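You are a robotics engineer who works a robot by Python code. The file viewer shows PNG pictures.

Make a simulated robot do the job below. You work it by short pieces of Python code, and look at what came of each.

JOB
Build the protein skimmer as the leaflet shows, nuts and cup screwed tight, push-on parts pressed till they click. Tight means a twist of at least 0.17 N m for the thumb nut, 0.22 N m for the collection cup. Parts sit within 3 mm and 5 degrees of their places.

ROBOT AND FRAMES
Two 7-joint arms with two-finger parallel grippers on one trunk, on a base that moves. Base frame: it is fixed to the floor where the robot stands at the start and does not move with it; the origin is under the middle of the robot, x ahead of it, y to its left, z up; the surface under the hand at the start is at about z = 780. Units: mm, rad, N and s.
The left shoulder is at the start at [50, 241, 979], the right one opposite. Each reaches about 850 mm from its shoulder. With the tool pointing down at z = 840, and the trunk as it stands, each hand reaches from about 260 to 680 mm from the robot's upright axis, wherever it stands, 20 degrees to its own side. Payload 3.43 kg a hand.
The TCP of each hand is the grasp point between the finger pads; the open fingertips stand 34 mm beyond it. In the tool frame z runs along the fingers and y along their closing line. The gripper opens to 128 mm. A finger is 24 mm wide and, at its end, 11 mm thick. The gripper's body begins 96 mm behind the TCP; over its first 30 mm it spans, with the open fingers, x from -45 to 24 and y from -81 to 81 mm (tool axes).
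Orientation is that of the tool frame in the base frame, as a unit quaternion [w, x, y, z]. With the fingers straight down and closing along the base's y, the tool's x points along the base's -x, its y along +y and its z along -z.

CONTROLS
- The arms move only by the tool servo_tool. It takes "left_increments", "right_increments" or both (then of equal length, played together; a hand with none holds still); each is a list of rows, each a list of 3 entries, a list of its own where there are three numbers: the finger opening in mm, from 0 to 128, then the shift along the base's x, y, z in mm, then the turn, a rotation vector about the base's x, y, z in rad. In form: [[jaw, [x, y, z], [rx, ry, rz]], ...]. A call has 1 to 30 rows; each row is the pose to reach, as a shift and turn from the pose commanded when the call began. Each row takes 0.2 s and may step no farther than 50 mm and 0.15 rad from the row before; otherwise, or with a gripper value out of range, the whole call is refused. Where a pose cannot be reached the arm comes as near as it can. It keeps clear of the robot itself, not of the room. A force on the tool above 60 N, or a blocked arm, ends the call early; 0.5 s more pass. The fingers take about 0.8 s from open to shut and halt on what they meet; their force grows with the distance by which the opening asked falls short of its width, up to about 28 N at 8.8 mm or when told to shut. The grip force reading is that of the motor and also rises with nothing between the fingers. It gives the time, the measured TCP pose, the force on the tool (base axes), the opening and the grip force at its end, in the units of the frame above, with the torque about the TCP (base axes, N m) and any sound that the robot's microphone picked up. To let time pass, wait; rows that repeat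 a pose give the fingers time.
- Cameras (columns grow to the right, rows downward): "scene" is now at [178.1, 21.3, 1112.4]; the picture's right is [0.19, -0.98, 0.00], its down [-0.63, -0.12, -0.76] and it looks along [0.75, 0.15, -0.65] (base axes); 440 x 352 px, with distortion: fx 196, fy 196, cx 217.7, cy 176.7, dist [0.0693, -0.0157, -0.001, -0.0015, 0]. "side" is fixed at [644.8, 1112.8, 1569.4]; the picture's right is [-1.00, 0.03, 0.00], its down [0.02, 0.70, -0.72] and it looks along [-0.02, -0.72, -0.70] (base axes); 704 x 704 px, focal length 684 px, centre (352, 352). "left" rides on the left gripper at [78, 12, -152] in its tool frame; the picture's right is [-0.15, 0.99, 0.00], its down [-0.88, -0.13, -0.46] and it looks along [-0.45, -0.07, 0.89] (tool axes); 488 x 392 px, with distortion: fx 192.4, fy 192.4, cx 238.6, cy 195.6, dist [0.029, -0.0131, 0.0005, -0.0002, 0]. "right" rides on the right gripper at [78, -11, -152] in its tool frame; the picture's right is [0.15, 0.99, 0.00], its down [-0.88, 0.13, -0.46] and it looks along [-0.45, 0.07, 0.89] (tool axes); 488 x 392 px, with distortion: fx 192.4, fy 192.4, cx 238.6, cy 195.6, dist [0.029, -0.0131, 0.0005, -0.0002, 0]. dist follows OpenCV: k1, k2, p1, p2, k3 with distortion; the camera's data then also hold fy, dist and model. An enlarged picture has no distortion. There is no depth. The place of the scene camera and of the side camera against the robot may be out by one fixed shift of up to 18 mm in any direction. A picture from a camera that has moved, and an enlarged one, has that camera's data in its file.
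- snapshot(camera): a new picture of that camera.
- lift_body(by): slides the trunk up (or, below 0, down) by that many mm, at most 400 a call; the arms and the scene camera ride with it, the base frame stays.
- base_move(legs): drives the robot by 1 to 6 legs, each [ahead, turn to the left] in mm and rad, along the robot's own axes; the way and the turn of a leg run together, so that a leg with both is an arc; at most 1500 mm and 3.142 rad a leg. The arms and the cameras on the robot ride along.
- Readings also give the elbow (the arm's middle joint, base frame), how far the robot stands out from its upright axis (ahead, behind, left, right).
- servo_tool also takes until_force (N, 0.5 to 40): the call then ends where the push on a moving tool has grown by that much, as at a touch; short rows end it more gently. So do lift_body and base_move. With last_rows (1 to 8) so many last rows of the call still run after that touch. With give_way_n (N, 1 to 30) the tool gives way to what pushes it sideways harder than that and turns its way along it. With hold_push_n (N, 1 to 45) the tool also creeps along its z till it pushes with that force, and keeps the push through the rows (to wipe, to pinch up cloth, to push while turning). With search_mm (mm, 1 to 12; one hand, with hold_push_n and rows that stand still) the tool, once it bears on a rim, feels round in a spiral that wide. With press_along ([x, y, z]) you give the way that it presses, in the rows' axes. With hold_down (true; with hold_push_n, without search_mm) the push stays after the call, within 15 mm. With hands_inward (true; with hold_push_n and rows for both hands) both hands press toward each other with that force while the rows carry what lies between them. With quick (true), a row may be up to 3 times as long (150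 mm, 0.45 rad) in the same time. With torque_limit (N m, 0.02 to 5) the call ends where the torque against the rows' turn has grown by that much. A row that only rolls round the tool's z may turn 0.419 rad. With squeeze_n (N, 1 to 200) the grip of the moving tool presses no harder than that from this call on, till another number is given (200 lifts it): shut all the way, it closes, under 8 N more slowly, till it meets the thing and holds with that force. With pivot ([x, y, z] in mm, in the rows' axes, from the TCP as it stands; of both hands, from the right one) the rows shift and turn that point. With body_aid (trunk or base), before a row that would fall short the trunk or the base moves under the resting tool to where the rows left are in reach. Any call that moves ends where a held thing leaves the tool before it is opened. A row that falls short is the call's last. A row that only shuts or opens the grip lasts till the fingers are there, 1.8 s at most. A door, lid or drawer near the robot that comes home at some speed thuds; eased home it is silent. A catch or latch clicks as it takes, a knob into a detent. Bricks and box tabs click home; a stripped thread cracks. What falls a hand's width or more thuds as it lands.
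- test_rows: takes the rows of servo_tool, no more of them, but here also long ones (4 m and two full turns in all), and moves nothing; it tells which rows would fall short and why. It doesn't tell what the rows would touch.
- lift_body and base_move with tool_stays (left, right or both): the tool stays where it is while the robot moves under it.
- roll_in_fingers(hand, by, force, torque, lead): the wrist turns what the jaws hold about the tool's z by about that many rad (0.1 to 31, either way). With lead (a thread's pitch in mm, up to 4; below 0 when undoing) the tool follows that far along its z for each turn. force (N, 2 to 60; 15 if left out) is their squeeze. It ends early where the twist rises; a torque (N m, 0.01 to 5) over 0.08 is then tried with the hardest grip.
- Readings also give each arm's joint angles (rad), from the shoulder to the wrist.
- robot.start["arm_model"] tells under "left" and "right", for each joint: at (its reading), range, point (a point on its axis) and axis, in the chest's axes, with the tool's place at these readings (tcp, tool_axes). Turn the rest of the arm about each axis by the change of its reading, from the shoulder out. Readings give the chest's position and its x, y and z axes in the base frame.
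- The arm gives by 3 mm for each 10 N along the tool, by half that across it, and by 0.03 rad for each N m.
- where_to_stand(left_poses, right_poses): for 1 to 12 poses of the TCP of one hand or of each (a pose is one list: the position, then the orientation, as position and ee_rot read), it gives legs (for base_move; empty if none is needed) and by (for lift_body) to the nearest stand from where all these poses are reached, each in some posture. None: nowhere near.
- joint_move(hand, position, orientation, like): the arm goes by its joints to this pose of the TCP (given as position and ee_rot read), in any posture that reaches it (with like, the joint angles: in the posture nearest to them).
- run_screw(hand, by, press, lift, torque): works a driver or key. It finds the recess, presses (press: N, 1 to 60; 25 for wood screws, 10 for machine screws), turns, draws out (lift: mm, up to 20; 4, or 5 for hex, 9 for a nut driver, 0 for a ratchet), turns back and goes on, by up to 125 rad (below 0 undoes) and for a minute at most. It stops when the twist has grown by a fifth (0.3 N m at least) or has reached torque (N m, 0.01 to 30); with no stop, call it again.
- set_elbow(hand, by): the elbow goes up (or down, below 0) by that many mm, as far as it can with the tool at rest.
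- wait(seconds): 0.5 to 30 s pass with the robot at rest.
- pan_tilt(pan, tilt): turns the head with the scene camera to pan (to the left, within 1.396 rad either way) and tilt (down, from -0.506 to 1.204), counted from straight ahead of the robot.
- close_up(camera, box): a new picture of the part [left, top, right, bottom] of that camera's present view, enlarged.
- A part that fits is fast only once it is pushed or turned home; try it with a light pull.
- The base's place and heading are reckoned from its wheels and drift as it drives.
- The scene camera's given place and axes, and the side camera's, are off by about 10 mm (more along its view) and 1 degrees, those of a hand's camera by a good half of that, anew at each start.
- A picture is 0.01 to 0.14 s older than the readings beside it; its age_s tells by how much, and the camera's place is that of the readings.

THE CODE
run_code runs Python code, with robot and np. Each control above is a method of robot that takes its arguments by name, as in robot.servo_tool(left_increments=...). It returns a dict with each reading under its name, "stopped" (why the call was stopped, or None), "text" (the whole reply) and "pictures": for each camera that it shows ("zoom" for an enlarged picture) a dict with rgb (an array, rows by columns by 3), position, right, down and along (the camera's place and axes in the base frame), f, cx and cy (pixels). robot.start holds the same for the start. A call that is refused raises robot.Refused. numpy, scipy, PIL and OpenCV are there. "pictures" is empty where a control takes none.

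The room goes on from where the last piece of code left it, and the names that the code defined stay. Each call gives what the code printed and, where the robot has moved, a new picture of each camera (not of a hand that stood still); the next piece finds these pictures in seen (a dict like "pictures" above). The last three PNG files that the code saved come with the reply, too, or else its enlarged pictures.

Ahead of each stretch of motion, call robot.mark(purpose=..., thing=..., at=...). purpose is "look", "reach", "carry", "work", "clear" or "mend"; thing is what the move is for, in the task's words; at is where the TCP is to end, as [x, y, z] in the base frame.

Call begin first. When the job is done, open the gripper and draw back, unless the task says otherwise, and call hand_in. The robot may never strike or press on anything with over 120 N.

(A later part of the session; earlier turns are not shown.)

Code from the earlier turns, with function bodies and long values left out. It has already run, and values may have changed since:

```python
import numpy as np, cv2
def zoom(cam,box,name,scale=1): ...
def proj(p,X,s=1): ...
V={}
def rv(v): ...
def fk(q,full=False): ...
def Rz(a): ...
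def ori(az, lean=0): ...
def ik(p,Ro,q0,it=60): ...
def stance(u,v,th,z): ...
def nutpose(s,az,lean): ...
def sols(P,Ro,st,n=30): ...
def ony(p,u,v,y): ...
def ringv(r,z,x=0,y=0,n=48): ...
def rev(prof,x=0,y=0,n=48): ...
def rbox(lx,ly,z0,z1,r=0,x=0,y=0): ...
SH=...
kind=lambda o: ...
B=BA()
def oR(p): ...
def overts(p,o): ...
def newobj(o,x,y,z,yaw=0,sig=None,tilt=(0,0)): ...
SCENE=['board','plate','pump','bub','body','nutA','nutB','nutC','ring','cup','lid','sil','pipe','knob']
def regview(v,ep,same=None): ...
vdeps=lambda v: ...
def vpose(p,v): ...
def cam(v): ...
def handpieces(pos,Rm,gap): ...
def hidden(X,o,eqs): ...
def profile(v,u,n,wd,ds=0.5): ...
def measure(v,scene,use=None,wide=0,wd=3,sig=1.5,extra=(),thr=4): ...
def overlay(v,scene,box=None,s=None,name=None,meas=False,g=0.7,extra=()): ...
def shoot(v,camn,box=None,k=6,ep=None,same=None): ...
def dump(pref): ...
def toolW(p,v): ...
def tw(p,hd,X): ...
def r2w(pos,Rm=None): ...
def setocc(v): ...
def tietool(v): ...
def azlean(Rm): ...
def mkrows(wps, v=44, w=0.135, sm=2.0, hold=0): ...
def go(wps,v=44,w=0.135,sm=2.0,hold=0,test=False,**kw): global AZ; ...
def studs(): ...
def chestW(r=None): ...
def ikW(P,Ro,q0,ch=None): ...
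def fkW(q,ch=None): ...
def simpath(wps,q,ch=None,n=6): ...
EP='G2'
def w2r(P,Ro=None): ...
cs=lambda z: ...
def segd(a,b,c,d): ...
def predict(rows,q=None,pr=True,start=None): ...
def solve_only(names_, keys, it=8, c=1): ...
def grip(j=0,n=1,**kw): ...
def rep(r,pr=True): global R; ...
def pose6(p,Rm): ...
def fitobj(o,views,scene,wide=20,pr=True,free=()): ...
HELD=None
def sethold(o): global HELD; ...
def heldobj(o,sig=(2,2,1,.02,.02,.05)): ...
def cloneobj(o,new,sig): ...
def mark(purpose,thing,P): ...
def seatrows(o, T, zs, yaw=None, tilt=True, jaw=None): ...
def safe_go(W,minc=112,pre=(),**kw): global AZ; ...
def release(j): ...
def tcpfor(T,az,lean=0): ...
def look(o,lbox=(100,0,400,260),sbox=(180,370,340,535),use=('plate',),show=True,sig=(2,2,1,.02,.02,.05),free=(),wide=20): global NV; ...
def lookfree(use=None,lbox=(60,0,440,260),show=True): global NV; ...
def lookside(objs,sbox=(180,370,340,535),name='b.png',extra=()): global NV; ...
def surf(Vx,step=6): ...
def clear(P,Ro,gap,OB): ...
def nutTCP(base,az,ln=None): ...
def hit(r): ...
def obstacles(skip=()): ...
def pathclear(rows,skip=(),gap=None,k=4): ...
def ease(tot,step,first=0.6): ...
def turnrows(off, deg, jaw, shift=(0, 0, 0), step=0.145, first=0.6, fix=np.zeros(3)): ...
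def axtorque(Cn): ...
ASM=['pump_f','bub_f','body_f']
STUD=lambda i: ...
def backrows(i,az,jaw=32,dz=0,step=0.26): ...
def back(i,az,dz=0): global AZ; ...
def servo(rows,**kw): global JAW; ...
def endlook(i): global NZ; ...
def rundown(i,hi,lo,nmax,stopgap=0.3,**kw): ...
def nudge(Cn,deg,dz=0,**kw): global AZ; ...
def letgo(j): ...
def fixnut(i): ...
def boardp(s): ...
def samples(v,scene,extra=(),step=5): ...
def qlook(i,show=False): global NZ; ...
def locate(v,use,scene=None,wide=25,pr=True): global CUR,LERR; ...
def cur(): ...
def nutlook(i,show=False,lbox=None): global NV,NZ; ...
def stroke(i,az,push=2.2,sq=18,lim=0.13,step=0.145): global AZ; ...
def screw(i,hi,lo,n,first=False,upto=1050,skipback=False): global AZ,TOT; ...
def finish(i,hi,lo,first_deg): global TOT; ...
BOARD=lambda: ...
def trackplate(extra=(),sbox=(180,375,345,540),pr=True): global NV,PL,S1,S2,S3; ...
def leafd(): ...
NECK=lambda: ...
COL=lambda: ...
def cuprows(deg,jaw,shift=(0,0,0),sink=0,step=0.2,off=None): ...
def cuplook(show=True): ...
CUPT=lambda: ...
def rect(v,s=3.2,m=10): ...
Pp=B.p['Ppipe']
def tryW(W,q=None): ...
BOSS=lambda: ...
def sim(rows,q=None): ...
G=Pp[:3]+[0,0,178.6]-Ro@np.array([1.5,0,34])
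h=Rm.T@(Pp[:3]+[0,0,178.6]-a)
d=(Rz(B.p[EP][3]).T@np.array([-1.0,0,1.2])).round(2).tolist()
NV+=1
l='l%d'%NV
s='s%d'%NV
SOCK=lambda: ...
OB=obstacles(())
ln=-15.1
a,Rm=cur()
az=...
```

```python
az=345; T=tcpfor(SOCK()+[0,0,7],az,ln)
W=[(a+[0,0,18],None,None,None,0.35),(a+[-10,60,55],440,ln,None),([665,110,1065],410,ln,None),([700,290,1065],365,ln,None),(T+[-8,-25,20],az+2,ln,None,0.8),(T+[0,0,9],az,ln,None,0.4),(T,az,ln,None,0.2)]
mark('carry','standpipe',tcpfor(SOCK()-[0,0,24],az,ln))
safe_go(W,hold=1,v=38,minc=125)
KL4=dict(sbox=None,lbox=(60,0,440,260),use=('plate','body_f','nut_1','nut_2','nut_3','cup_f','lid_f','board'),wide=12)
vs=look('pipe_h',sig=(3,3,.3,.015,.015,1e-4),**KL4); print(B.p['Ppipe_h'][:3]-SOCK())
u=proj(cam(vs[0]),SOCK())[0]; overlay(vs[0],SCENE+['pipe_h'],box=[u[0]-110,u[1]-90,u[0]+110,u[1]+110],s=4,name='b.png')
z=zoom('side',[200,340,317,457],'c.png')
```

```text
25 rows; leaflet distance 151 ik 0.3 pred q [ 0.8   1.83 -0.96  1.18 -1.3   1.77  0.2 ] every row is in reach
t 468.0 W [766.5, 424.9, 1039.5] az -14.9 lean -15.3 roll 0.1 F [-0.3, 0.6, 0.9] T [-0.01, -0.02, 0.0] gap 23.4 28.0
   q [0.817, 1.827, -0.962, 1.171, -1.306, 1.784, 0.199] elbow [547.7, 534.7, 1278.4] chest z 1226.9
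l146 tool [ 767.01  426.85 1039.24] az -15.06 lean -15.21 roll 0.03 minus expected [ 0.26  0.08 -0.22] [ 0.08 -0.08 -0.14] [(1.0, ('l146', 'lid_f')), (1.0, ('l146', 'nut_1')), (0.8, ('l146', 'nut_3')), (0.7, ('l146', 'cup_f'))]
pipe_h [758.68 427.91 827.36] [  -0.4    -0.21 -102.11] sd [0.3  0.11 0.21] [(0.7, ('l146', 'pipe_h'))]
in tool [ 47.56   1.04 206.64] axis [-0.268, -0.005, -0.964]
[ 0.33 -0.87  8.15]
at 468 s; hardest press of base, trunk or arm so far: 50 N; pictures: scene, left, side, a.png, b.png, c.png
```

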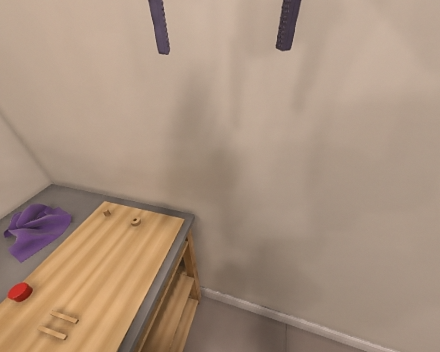

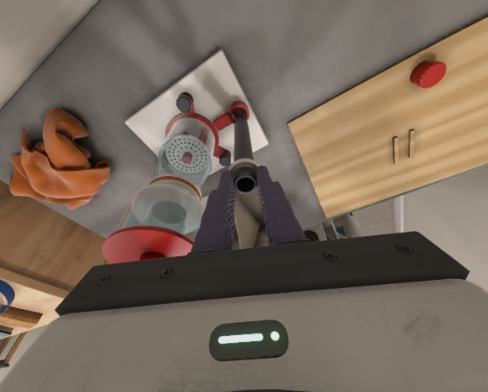

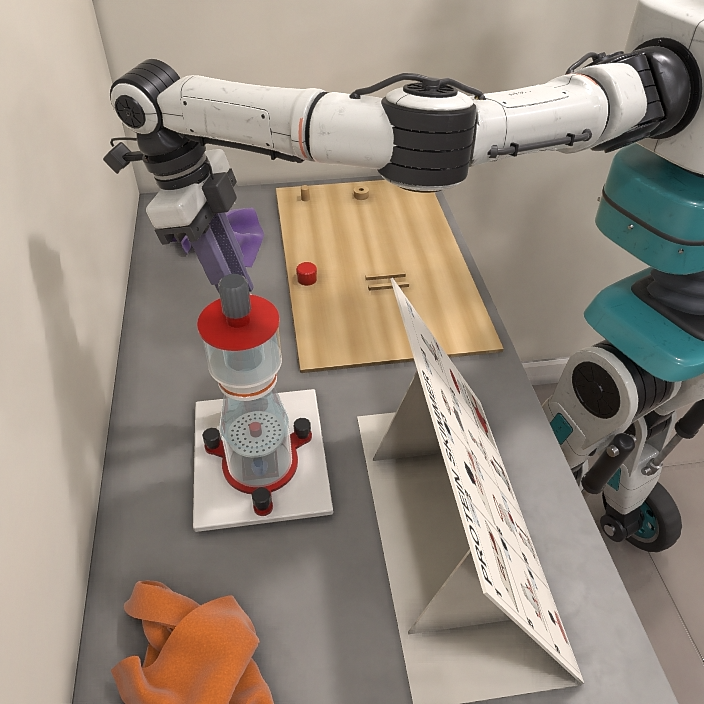

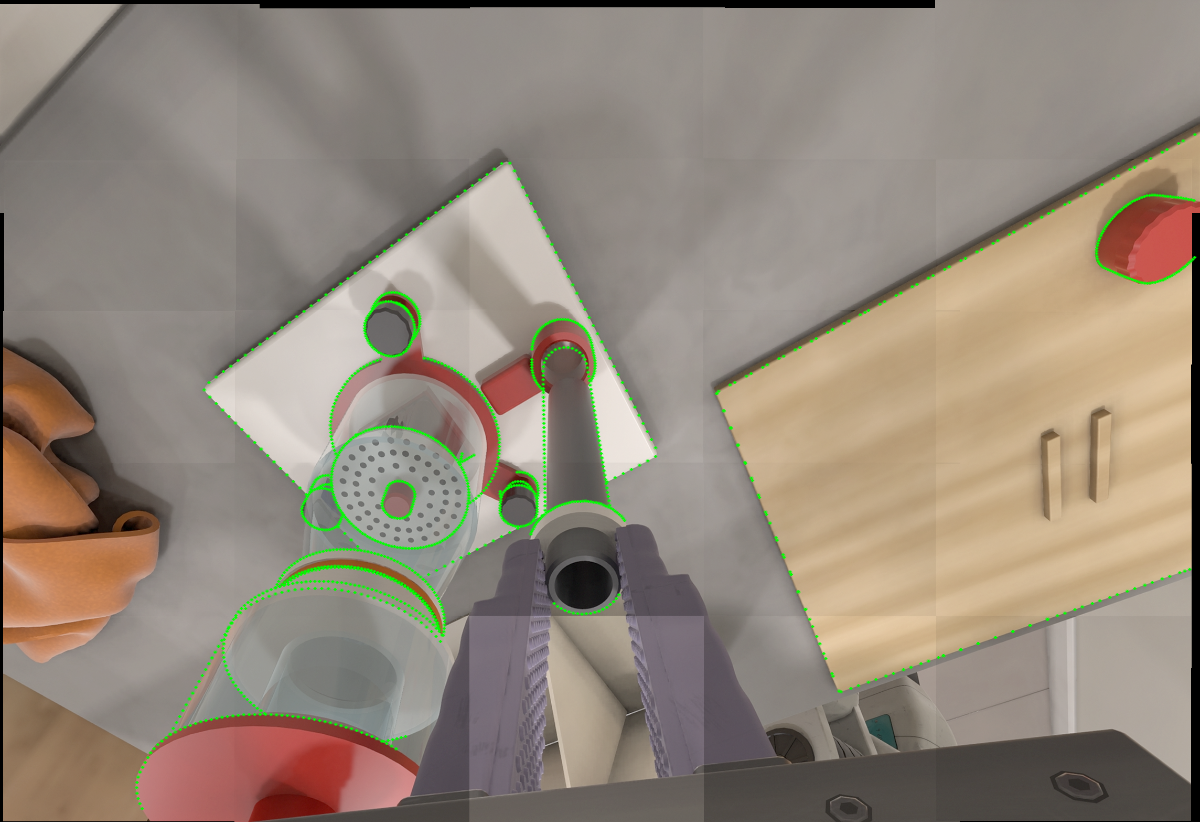

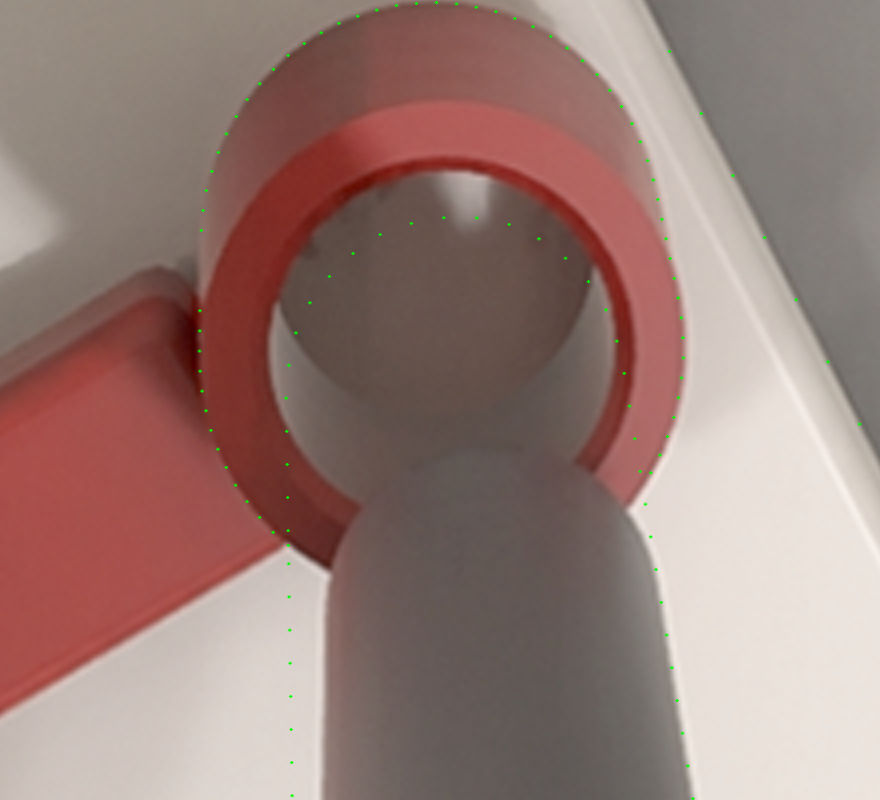

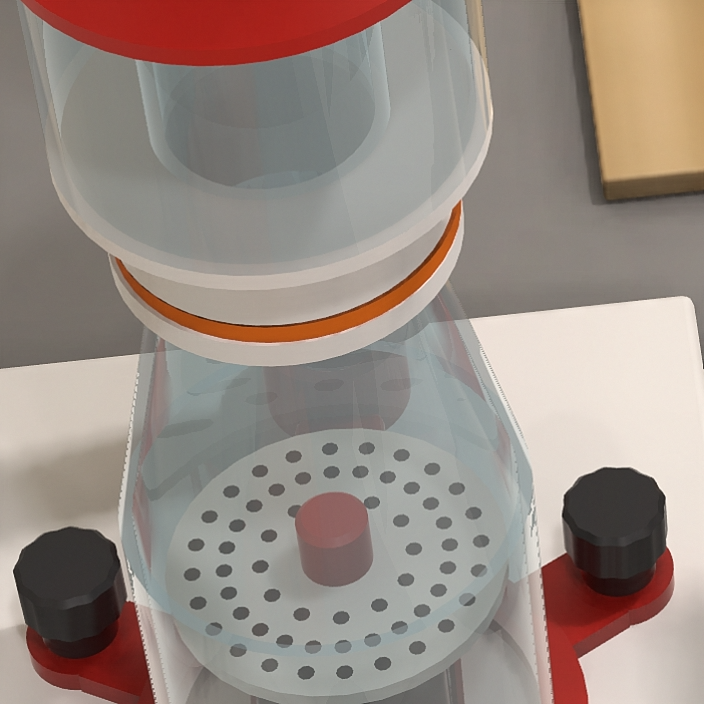

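```python
l=vs[0]; a,Rm=cur()
g_=np.array([-0.9,0,29.]); H0=(np.array([46.96,-0.3,207.08]),HELD[1].copy())
dR=rv([0,np.radians(-5.6),0]); HELD=(g_+dR@(H0[0]-g_),dR@H0[1]); print(HELD[0])
fitobj(heldobj('pipe_h',(3,3,.3,.015,.015,1e-4)),[l],SCENE,wide=5); sethold('pipe_h'); print(B.p['Ppipe_h'][:3]-SOCK(),'grip pt in tool',HELD[0]+HELD[1][:,2]*184)
overlay(l,SCENE+['pipe_h'],box='pipe_h',name='a.png')
u=proj(cam(l),SOCK())[0]; overlay(l,SCENE+['pipe_h'],box=[u[0]-110,u[1]-90,u[0]+110,u[1]+110],s=4,name='b.png')
z=zoom('side',[265,135,382,252],'c.png')
```

```text
[ 29.35  -0.3  210.9 ]
pipe_h [743.72 431.32 829.06] [   0.76    4.88 -102.09] sd [0.23 0.1  0.21] [(0.5, ('l146', 'pipe_h'))]
in tool [ 32.32   1.63 209.03] axis [-0.179, -0.009, -0.984]
[-14.62   2.54   9.84] grip pt in tool [-0.57  0.02 28.  ]
at 468 s; hardest press of base, trunk or arm so far: 50 N; pictures: a.png, b.png, c.png
```

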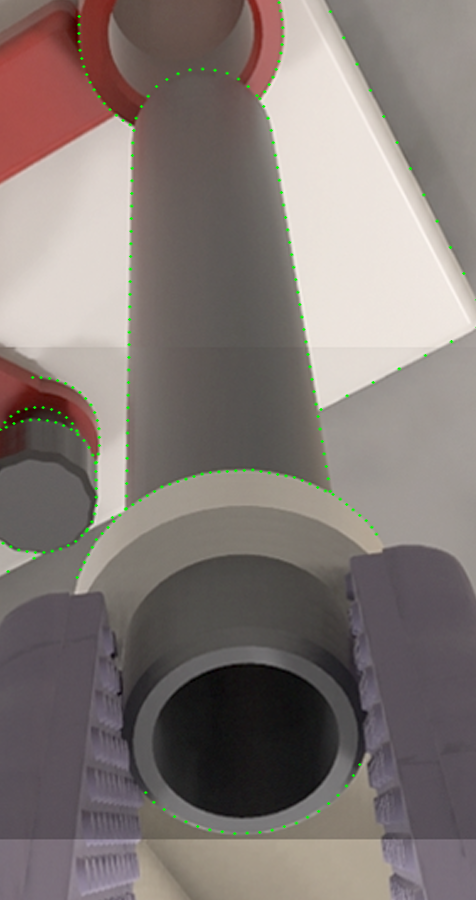

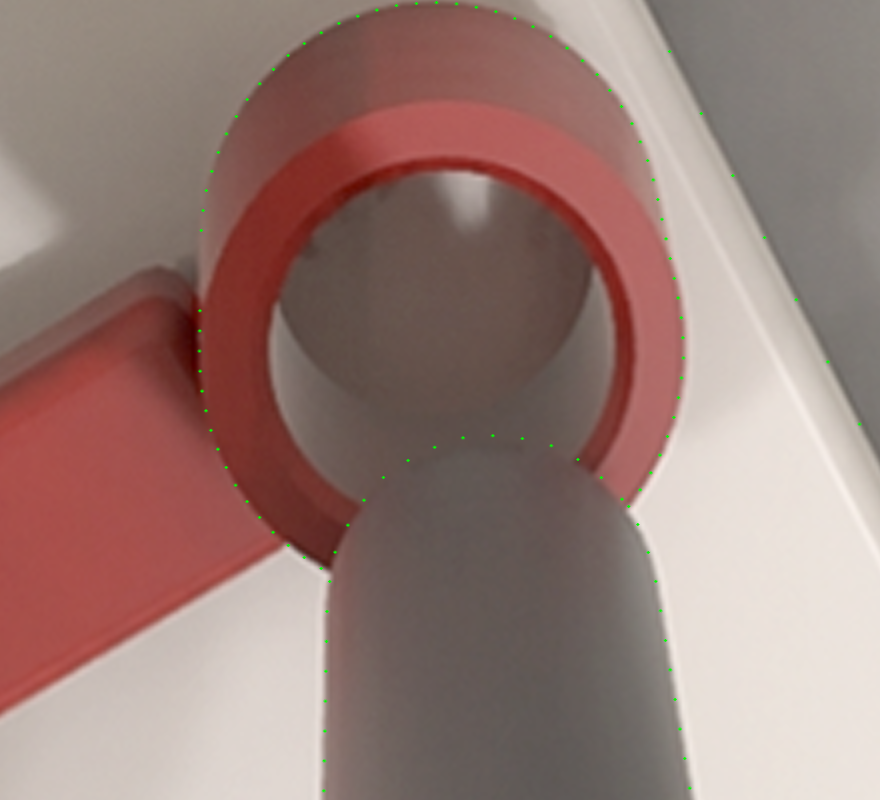

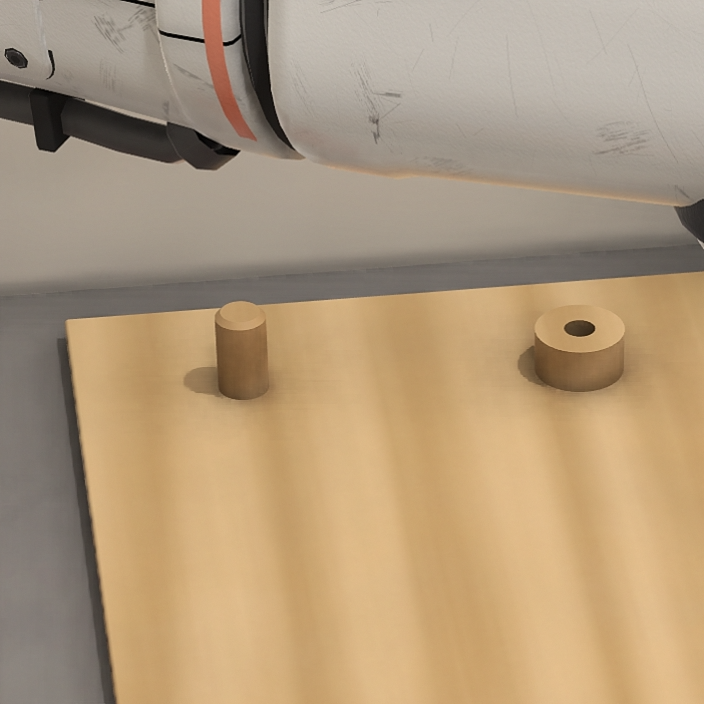

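```python
SH['pipe']=(SH['pipe'][0],lambda s:[('s',rev([(s[0]-1.3,0),(s[0],1.5),(s[0],s[1]-1.5),(s[0]-1.3,s[1])],n=24)),('s',rev([(s[2],s[3]),(s[2],s[4])],n=24))])
for k in [k for k in B.b if isinstance(k,tuple) and len(k)==2 and str(k[1]).startswith('pipe')]: B.b.pop(k)
fitobj(heldobj('pipe_h',(3,3,.3,.015,.015,1e-4)),[l],SCENE,wide=0); sethold('pipe_h'); print(B.p['Ppipe_h'][:3]-SOCK())
S_=SOCK(); r1=seatrows('pipe_h',S_[:2],[S_[2]+5])[0]
rows=[[0,(np.array(r1[1])*t).round(2).tolist(),(np.array(r1[2])*t).round(4).tolist()] for t in (0.25,0.6,0.88,1,1)]
print(rows[-1]); assert pathclear(rows,gap=24)>15
mark('mend','standpipe',cur()[0]+Rz(B.p[EP][3])@r1[1])
servo(rows)
def pipelook():
    vs=look('pipe_h',sig=(3,3,.3,.015,.015,1e-4),show=False,**dict(KL4,wide=5)); l=vs[0]; print('foot from socket mouth',B.p['Ppipe_h'][:3]-SOCK())
    overlay(l,SCENE+['pipe_h'],name='a.png')
    u=proj(cam(l),SOCK())[0]; overlay(l,SCENE+['pipe_h'],box=[u[0]-110,u[1]-90,u[0]+110,u[1]+110],s=4,name='b.png'); return l
l=pipelook()
```

```text
pipe_h [744.12 431.19 829.59] [   0.75    4.86 -102.09] sd [0.21 0.09 0.21] [(0.4, ('l146', 'pipe_h'))]
in tool [ 32.59   1.65 208.41] axis [-0.179, -0.009, -0.984]
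[-14.22   2.41  10.37]
[0, [-3.62, 0.28, -4.15], [-0.0116, -0.085, 0.0]]
gaps [(('f', 'lid_f'), (33.1, 3)), (('f', 'cup_f'), (35.1, 3)), (('palm', 'sil_f'), (39.8, 3)), (('f', 'body_f'), (60.8, 3))]
t 469.1 W [763.9, 425.2, 1034.7] az -14.5 lean -10.1 roll -0.3 F [0.4, 0.2, -0.5] T [0.0, -0.01, 0.0] gap 23.4 27.8
   q [0.85, 1.92, -1.052, 1.312, -1.269, 1.641, 0.248] elbow [529.1, 550.6, 1293.1] chest z 1226.9
l147 tool [ 763.34  427.01 1034.2 ] az -14.70 lean -10.15 roll -0.43 minus expected [-0.61 -0.28 -0.66] [ 0.13  0.03 -0.15] [(1.0, ('l147', 'lid_f')), (0.9, ('l147', 'nut_3')), (0.8, ('l147', 'nut_1')), (0.7, ('l147', 'nut_2'))]
pipe_h [758.67 428.14 823.35] [  -0.1    -0.08 -101.76] sd [0.13 0.08 0.2 ] [(0.5, ('l147', 'pipe_h'))]
in tool [ 32.45   1.66 208.39] axis [-0.178, -0.009, -0.984]
foot from socket mouth [ 0.33 -0.63  4.13]
at 469 s; hardest press of base, trunk or arm so far: 50 N; pictures: scene, left, side, a.png, b.png
```

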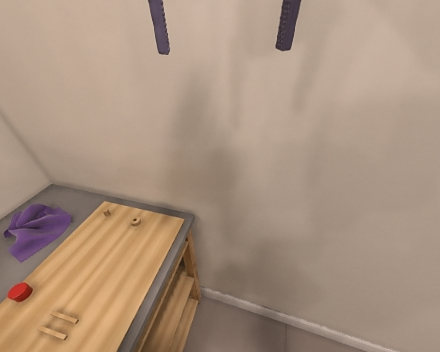

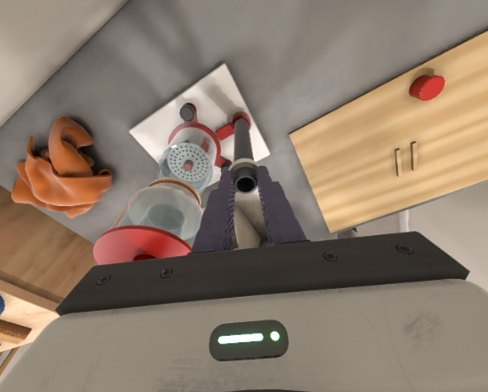

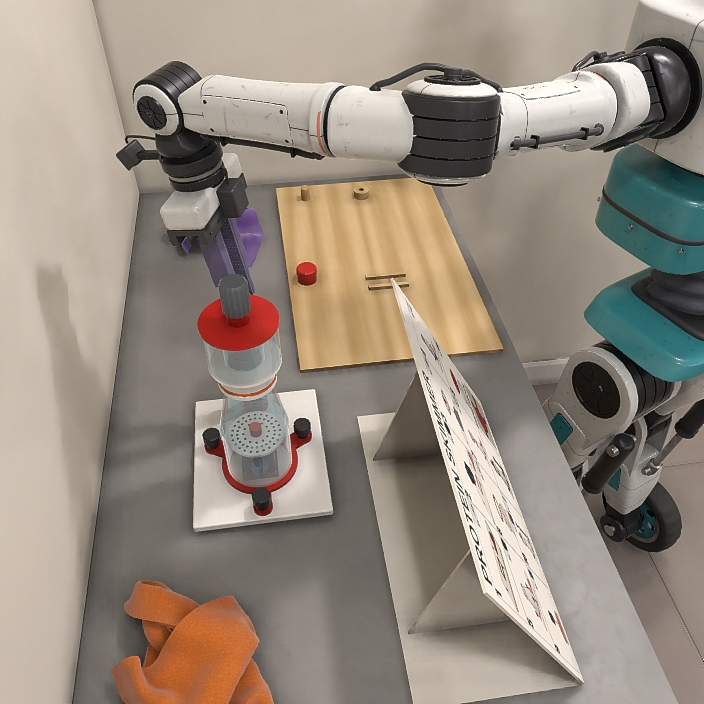

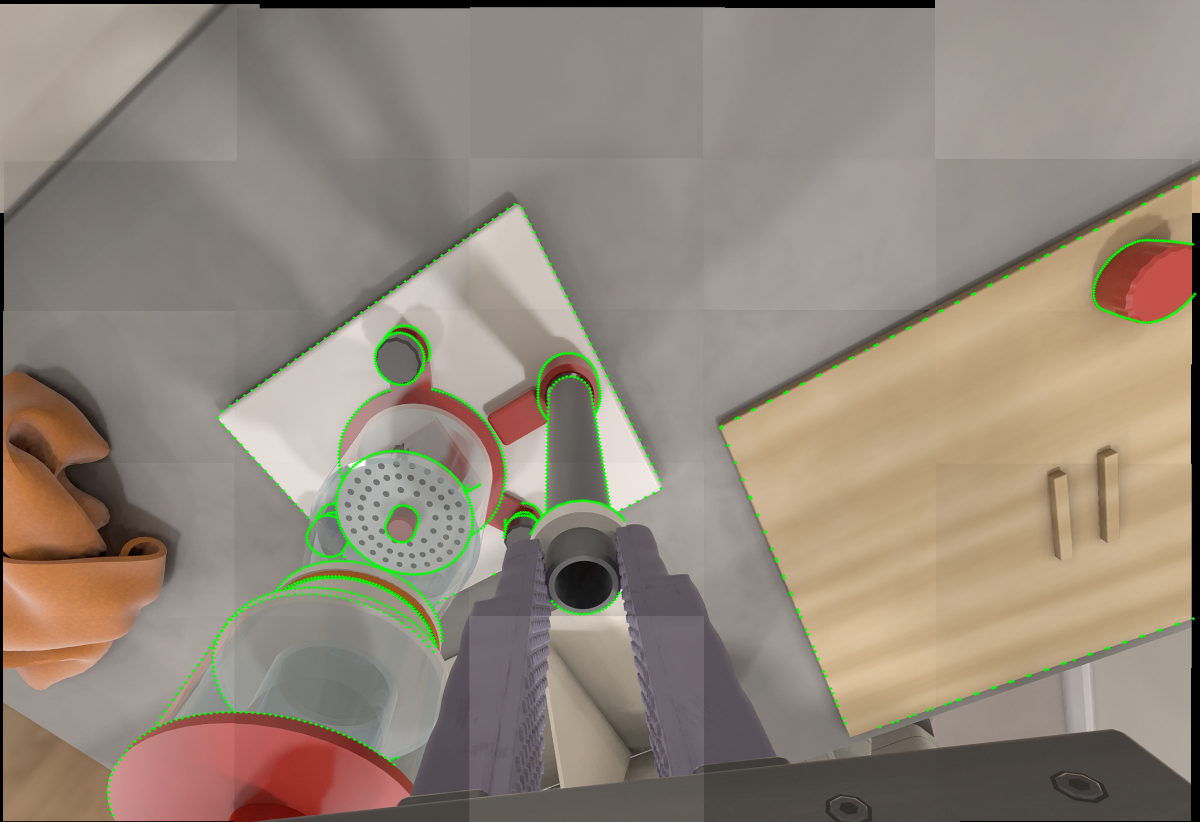

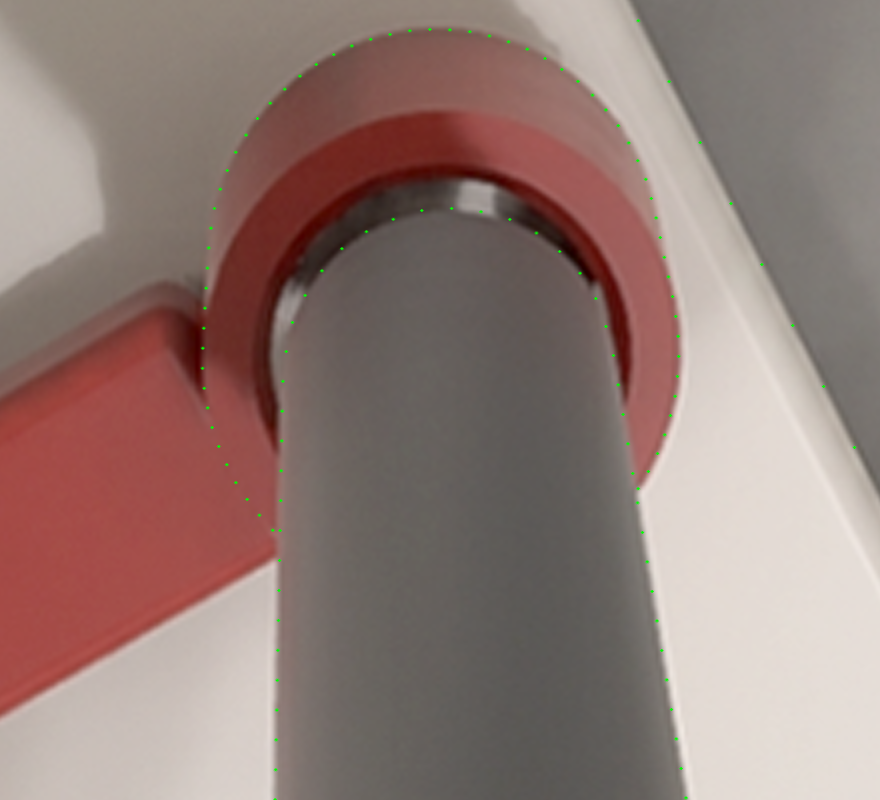

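```python
mark('work','standpipe',cur()[0]-[0,0,28])
servo(seatrows('pipe_h',S_[:2]+[0.1,-0.1],[S_[2]+d for d in (2,0,-2.5,-6,-10,-14,-18,-21,-23.5,-26,-28.5,-28.5)],tilt=False),until_force=17)
l=pipelook()
```

```text
t 471.8 W [764.4, 424.7, 1009.5] az -14.9 lean -10.0 roll -0.3 F [3.0, -1.7, 10.1] T [-0.14, 0.04, -0.08] gap 23.4 28.0
   q [0.843, 1.906, -1.124, 1.314, -1.253, 1.559, 0.236] elbow [534.7, 549.5, 1290.8] chest z 1224.7
   >> heard: snap
l148 tool [ 764.06  426.94 1008.02] az -15.00 lean -9.98 roll -0.37 minus expected [-0.92  0.6  -0.1 ] [ 0.08 -0.02 -0.12] [(1.0, ('l148', 'nut_3')), (0.9, ('l148', 'nut_1')), (0.8, ('l148', 'lid_f')), (0.7, ('l148', 'cup_f'))]
pipe_h [761.1  427.77 797.34] [  -0.19   -0.61 -102.06] sd [0.63 0.22 0.23] [(0.5, ('l148', 'pipe_h'))]
in tool [ 33.47   1.32 208.03] axis [-0.184, -0.007, -0.983]
foot from socket mouth [  2.76  -1.   -21.88]
at 472 s; hardest press of base, trunk or arm so far: 50 N; pictures: scene, left, side, a.png, b.png
```

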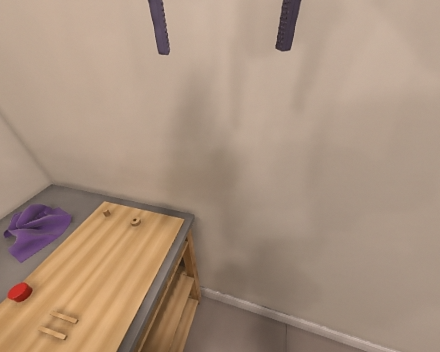

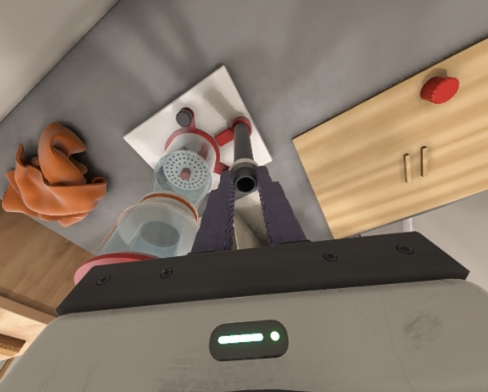

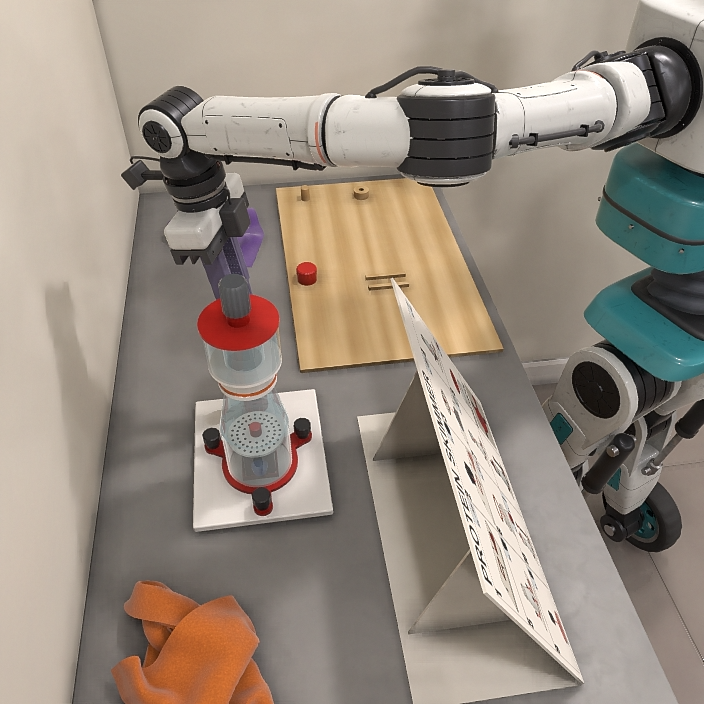

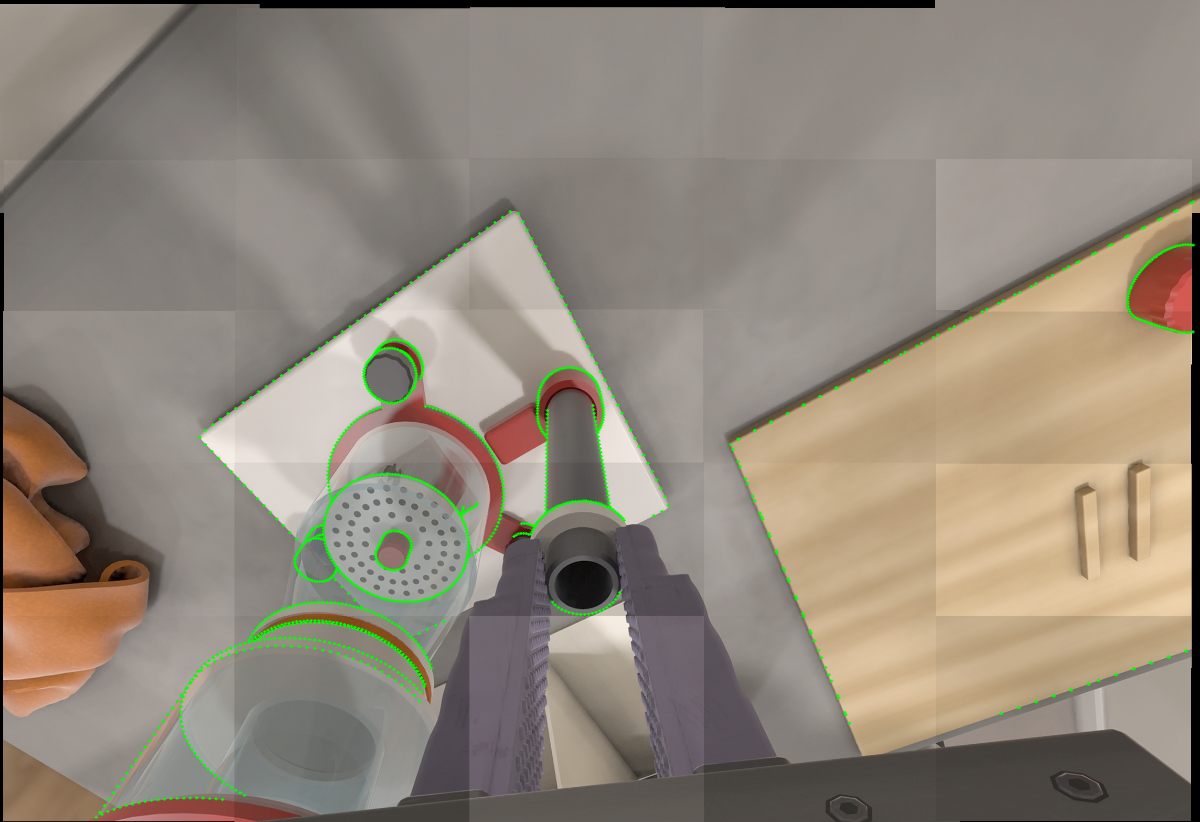

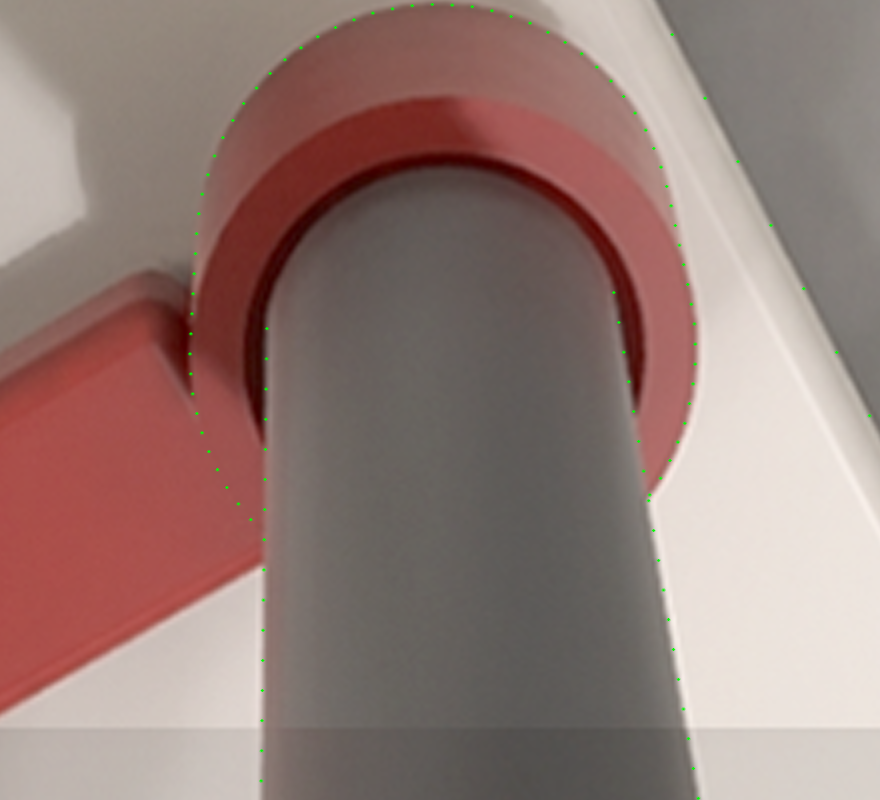

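```python
mark('clear','standpipe',cur()[0]+[0,0,30]); letgo(44)
s=trackplate(['pipe_h'],sbox=(180,262,345,540)); S_=SOCK()
newobj('pipe_f',S_[0],S_[1],797,0,[.2,.2,2,.01,.01,1e-4])
NV+=1; l='l%d'%NV; shoot(l,'left',(60,0,440,260)); locate(l,list(KL4['use']),SCENE+['pipe_f'])
P=fitobj('pipe_f',[l],SCENE,wide=4); print('top',P[:3]+oR(P)[:,2]*190.2,S_); LPIPE=l
overlay(l,SCENE+['pipe_f'],box='pipe_f',name='a.png')
SCENE.append('pipe_f'); ASM.append('pipe_f')
a,Rm=cur(); Pk=B.p['Pknob']; G=Pk[:3]+[0,0,6+34]; az=335
W=[(a+[0,0,24],None,None,None,0.5),(a+[-10,-40,30],343,-9,48),([705,220,975],338,-2,52),(G+[0,8,70],az,0,52,0.8),(G+[0,0,30],az,0,52,0.5)]
rows=mkrows(W,hold=1)[0]; print(*sim(rows)); pathclear(rows,k=6); r2=mkrows(W+[(G,az,0,50)])[0]; print(*sim(r2),robot.test_rows(left_increments=r2)['text'])
```

```text
t 472.5 W [765.2, 425.8, 1004.1] az -14.8 lean -10.4 roll -0.7 F [-0.1, 0.0, 0.3] T [0.0, 0.02, 0.0] gap 43.6 0.0
   q [0.838, 1.901, -1.126, 1.312, -1.258, 1.56, 0.237] elbow [535.7, 547.0, 1286.7] chest z 1225.8
plate [745.56 536.17] 96.79 moved [-0. -0.] -0.00
l150 tool [ 764.54  428.39 1004.79] az -14.98 lean -10.30 roll -0.69 minus expected [-0.71  0.03  0.43] [-0.04 -0.07 -0.17] [(0.9, ('l150', 'nut_3')), (0.8, ('l150', 'nut_1')), (0.7, ('l150', 'cup_f')), (0.6, ('l150', 'board'))]
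pipe_f [758.62 428.72 796.16] [0.09 0.09 0.  ] sd [0.18 0.1  0.21] [(0.8, ('l150', 'pipe_f'))]
top [758.93 428.42 986.36] [758.34 428.78 819.22]
n 15 j1min 0.79 j6max 1.62 j7max 0.90 j4min 1.31 leaf 115 err 0.3 [ 0.79  1.21 -0.98  1.54 -1.82  1.42  0.89]
gaps [(('f', 'pipe_f'), (4.1, 0)), (('f', 'knob'), (12.0, 13)), (('f', 'cup_f'), (25.3, 0)), (('f', 'lid_f'), (25.6, 0)), (('f', 'body_f'), (36.0, 0)), (('f', 'board'), (36.5, 13))]
n 15 j1min 0.75 j6max 1.62 j7max 0.90 j4min 1.31 leaf 107 err 0.2 [ 0.75  1.18 -1.    1.49 -1.84  1.35  0.88] every row is in reach
at 473 s; hardest press of base, trunk or arm so far: 50 N; pictures: scene, left, side, a.png
```

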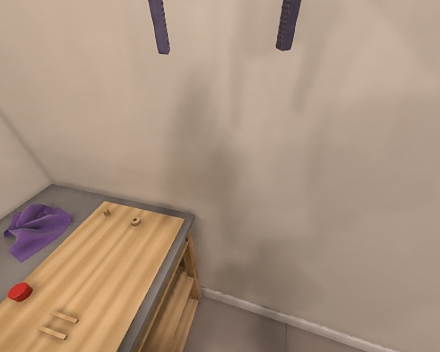

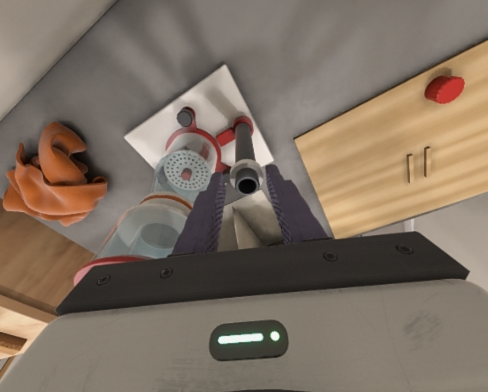

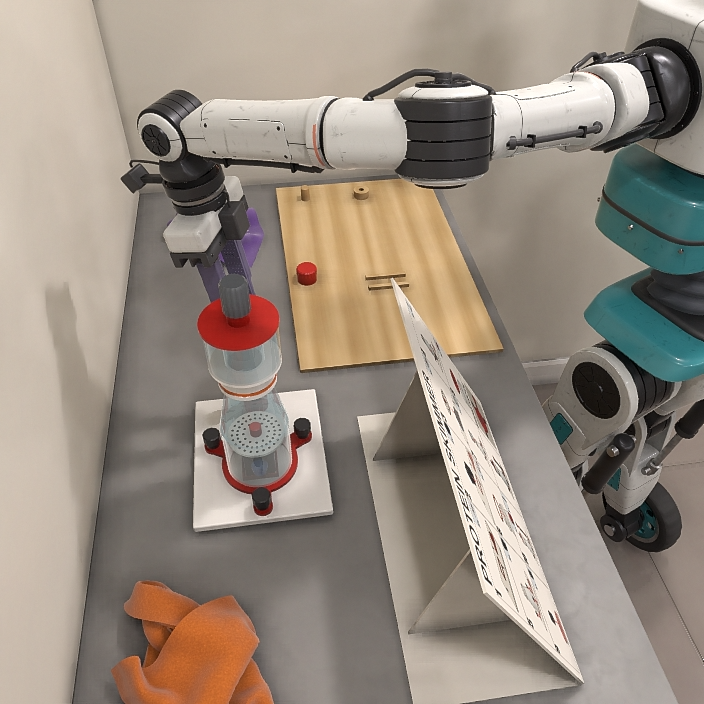

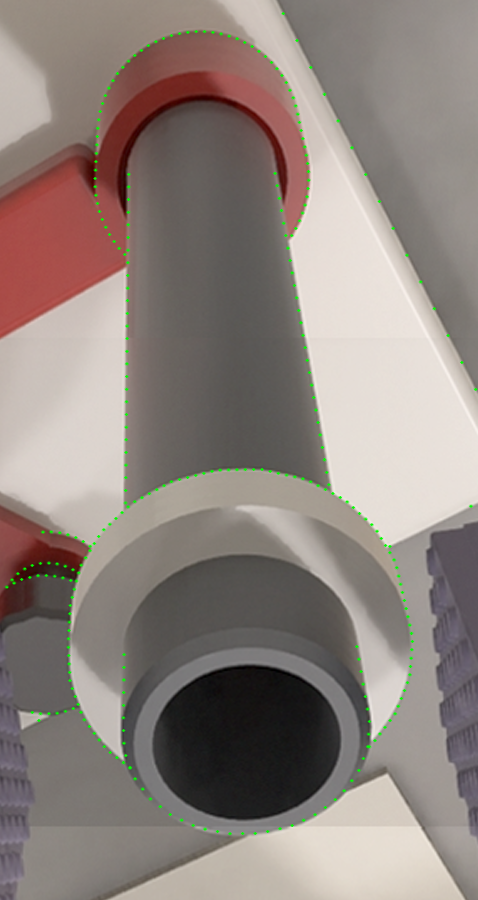

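```python
for az,ln in ((335,-10),(315,-10),(300,-10),(315,-6)):
    G=Pk[:3]+[0,0,17]-ori(az,ln)@np.array([0,0,24])
    W=[(a+[0,0,24],None,None,None,0.5),(a+[-10,-40,30],343,-10,48),([710,220,985],(az+343)/2,ln,52),(G+[0,8,80],az,ln,52,0.8),(G+[0,0,30],az,ln,52,0.5)]
    r2=mkrows(W+[(G,az,ln,50)])[0]; print(az,ln,*sim(r2),robot.test_rows(left_increments=r2)['text'])
```

```text
335 -10 n 15 j1min 0.80 j6max 1.72 j7max 0.77 j4min 1.25 leaf 115 err 0.3 [ 0.8   1.06 -0.94  1.25 -1.77  1.53  0.71] every row is in reach
315 -10 n 15 j1min 0.82 j6max 1.76 j7max 0.56 j4min 1.25 leaf 119 err 0.3 [ 0.82  1.03 -0.95  1.25 -1.83  1.57  0.4 ] every row is in reach
300 -10 n 15 j1min 0.82 j6max 1.77 j7max 0.44 j4min 1.28 leaf 120 err 0.3 [ 0.82  1.02 -0.96  1.28 -1.87  1.59  0.18] every row is in reach
315 -6 n 15 j1min 0.79 j6max 1.66 j7max 0.59 j4min 1.31 leaf 111 err 0.3 [ 0.79  1.09 -0.96  1.35 -1.83  1.49  0.46] every row is in reach
at 473 s; hardest press of base, trunk or arm so far: 50 N; pictures: scene, side
```

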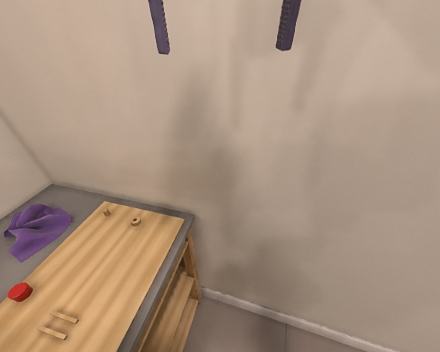

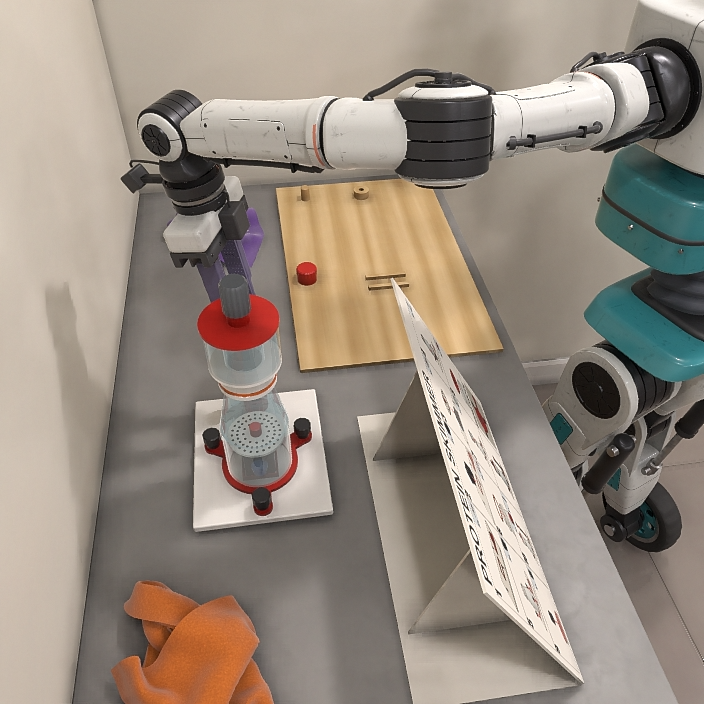

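```python
az,ln=322,-10; G=Pk[:3]+[0,0,16]-ori(az,ln)@np.array([0,0,24])
W=[(a+[0,0,28],None,None,None,0.45),(a+[-10,-40,34],343,-10,48),([710,220,985],(az+343)/2,ln,52),(G+[0,8,80],az,ln,52,0.8),(G+[0,0,32],az,ln,52,0.5)]
mark('reach','knob',G); assert pathclear(mkrows(W,hold=1)[0])>3.5
safe_go(W,hold=1)
l=lookfree(use=BOARD()+['plate'],lbox=(20,0,460,260)); a,Rm=cur(); print('knob mid in tool',Rm.T@(Pk[:3]+[0,0,16]-a),a-G,'leaf',leafd())
```

```text
gaps [(('f', 'pipe_f'), (4.1, 0)), (('f', 'knob'), (13.0, 14)), (('f', 'cup_f'), (25.3, 0)), (('f', 'lid_f'), (25.6, 0))]
16 rows; leaflet distance 122 ik 0.3 pred q [ 0.85  1.07 -0.92  1.3  -1.79  1.63  0.53] every row is in reach
t 475.8 W [692.6, 109.7, 860.6] az -37.9 lean -9.9 roll 0.1 F [0.1, 0.4, -0.3] T [0.02, 0.02, 0.0] gap 52.7 0.2
   q [0.852, 1.065, -0.923, 1.29, -1.792, 1.623, 0.529] elbow [599.1, 366.0, 1124.8] chest z 1226.2
l151 tool [691.32 112.17 859.75] az -37.93 lean -9.90 roll 0.12 minus expected [-1.14  0.19 -0.53] [ 0.04  0.01 -0.05] [(1.1, ('l151', 'knob')), (0.2, ('l151', 'board')), (0.1, ('l151', 'plate'))]
knob mid in tool [ 3.29 -0.88 55.31] [ 1.19 -1.89 31.42] leaf 123
at 476 s; hardest press of base, trunk or arm so far: 50 N; pictures: scene, left, side, a.png
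```

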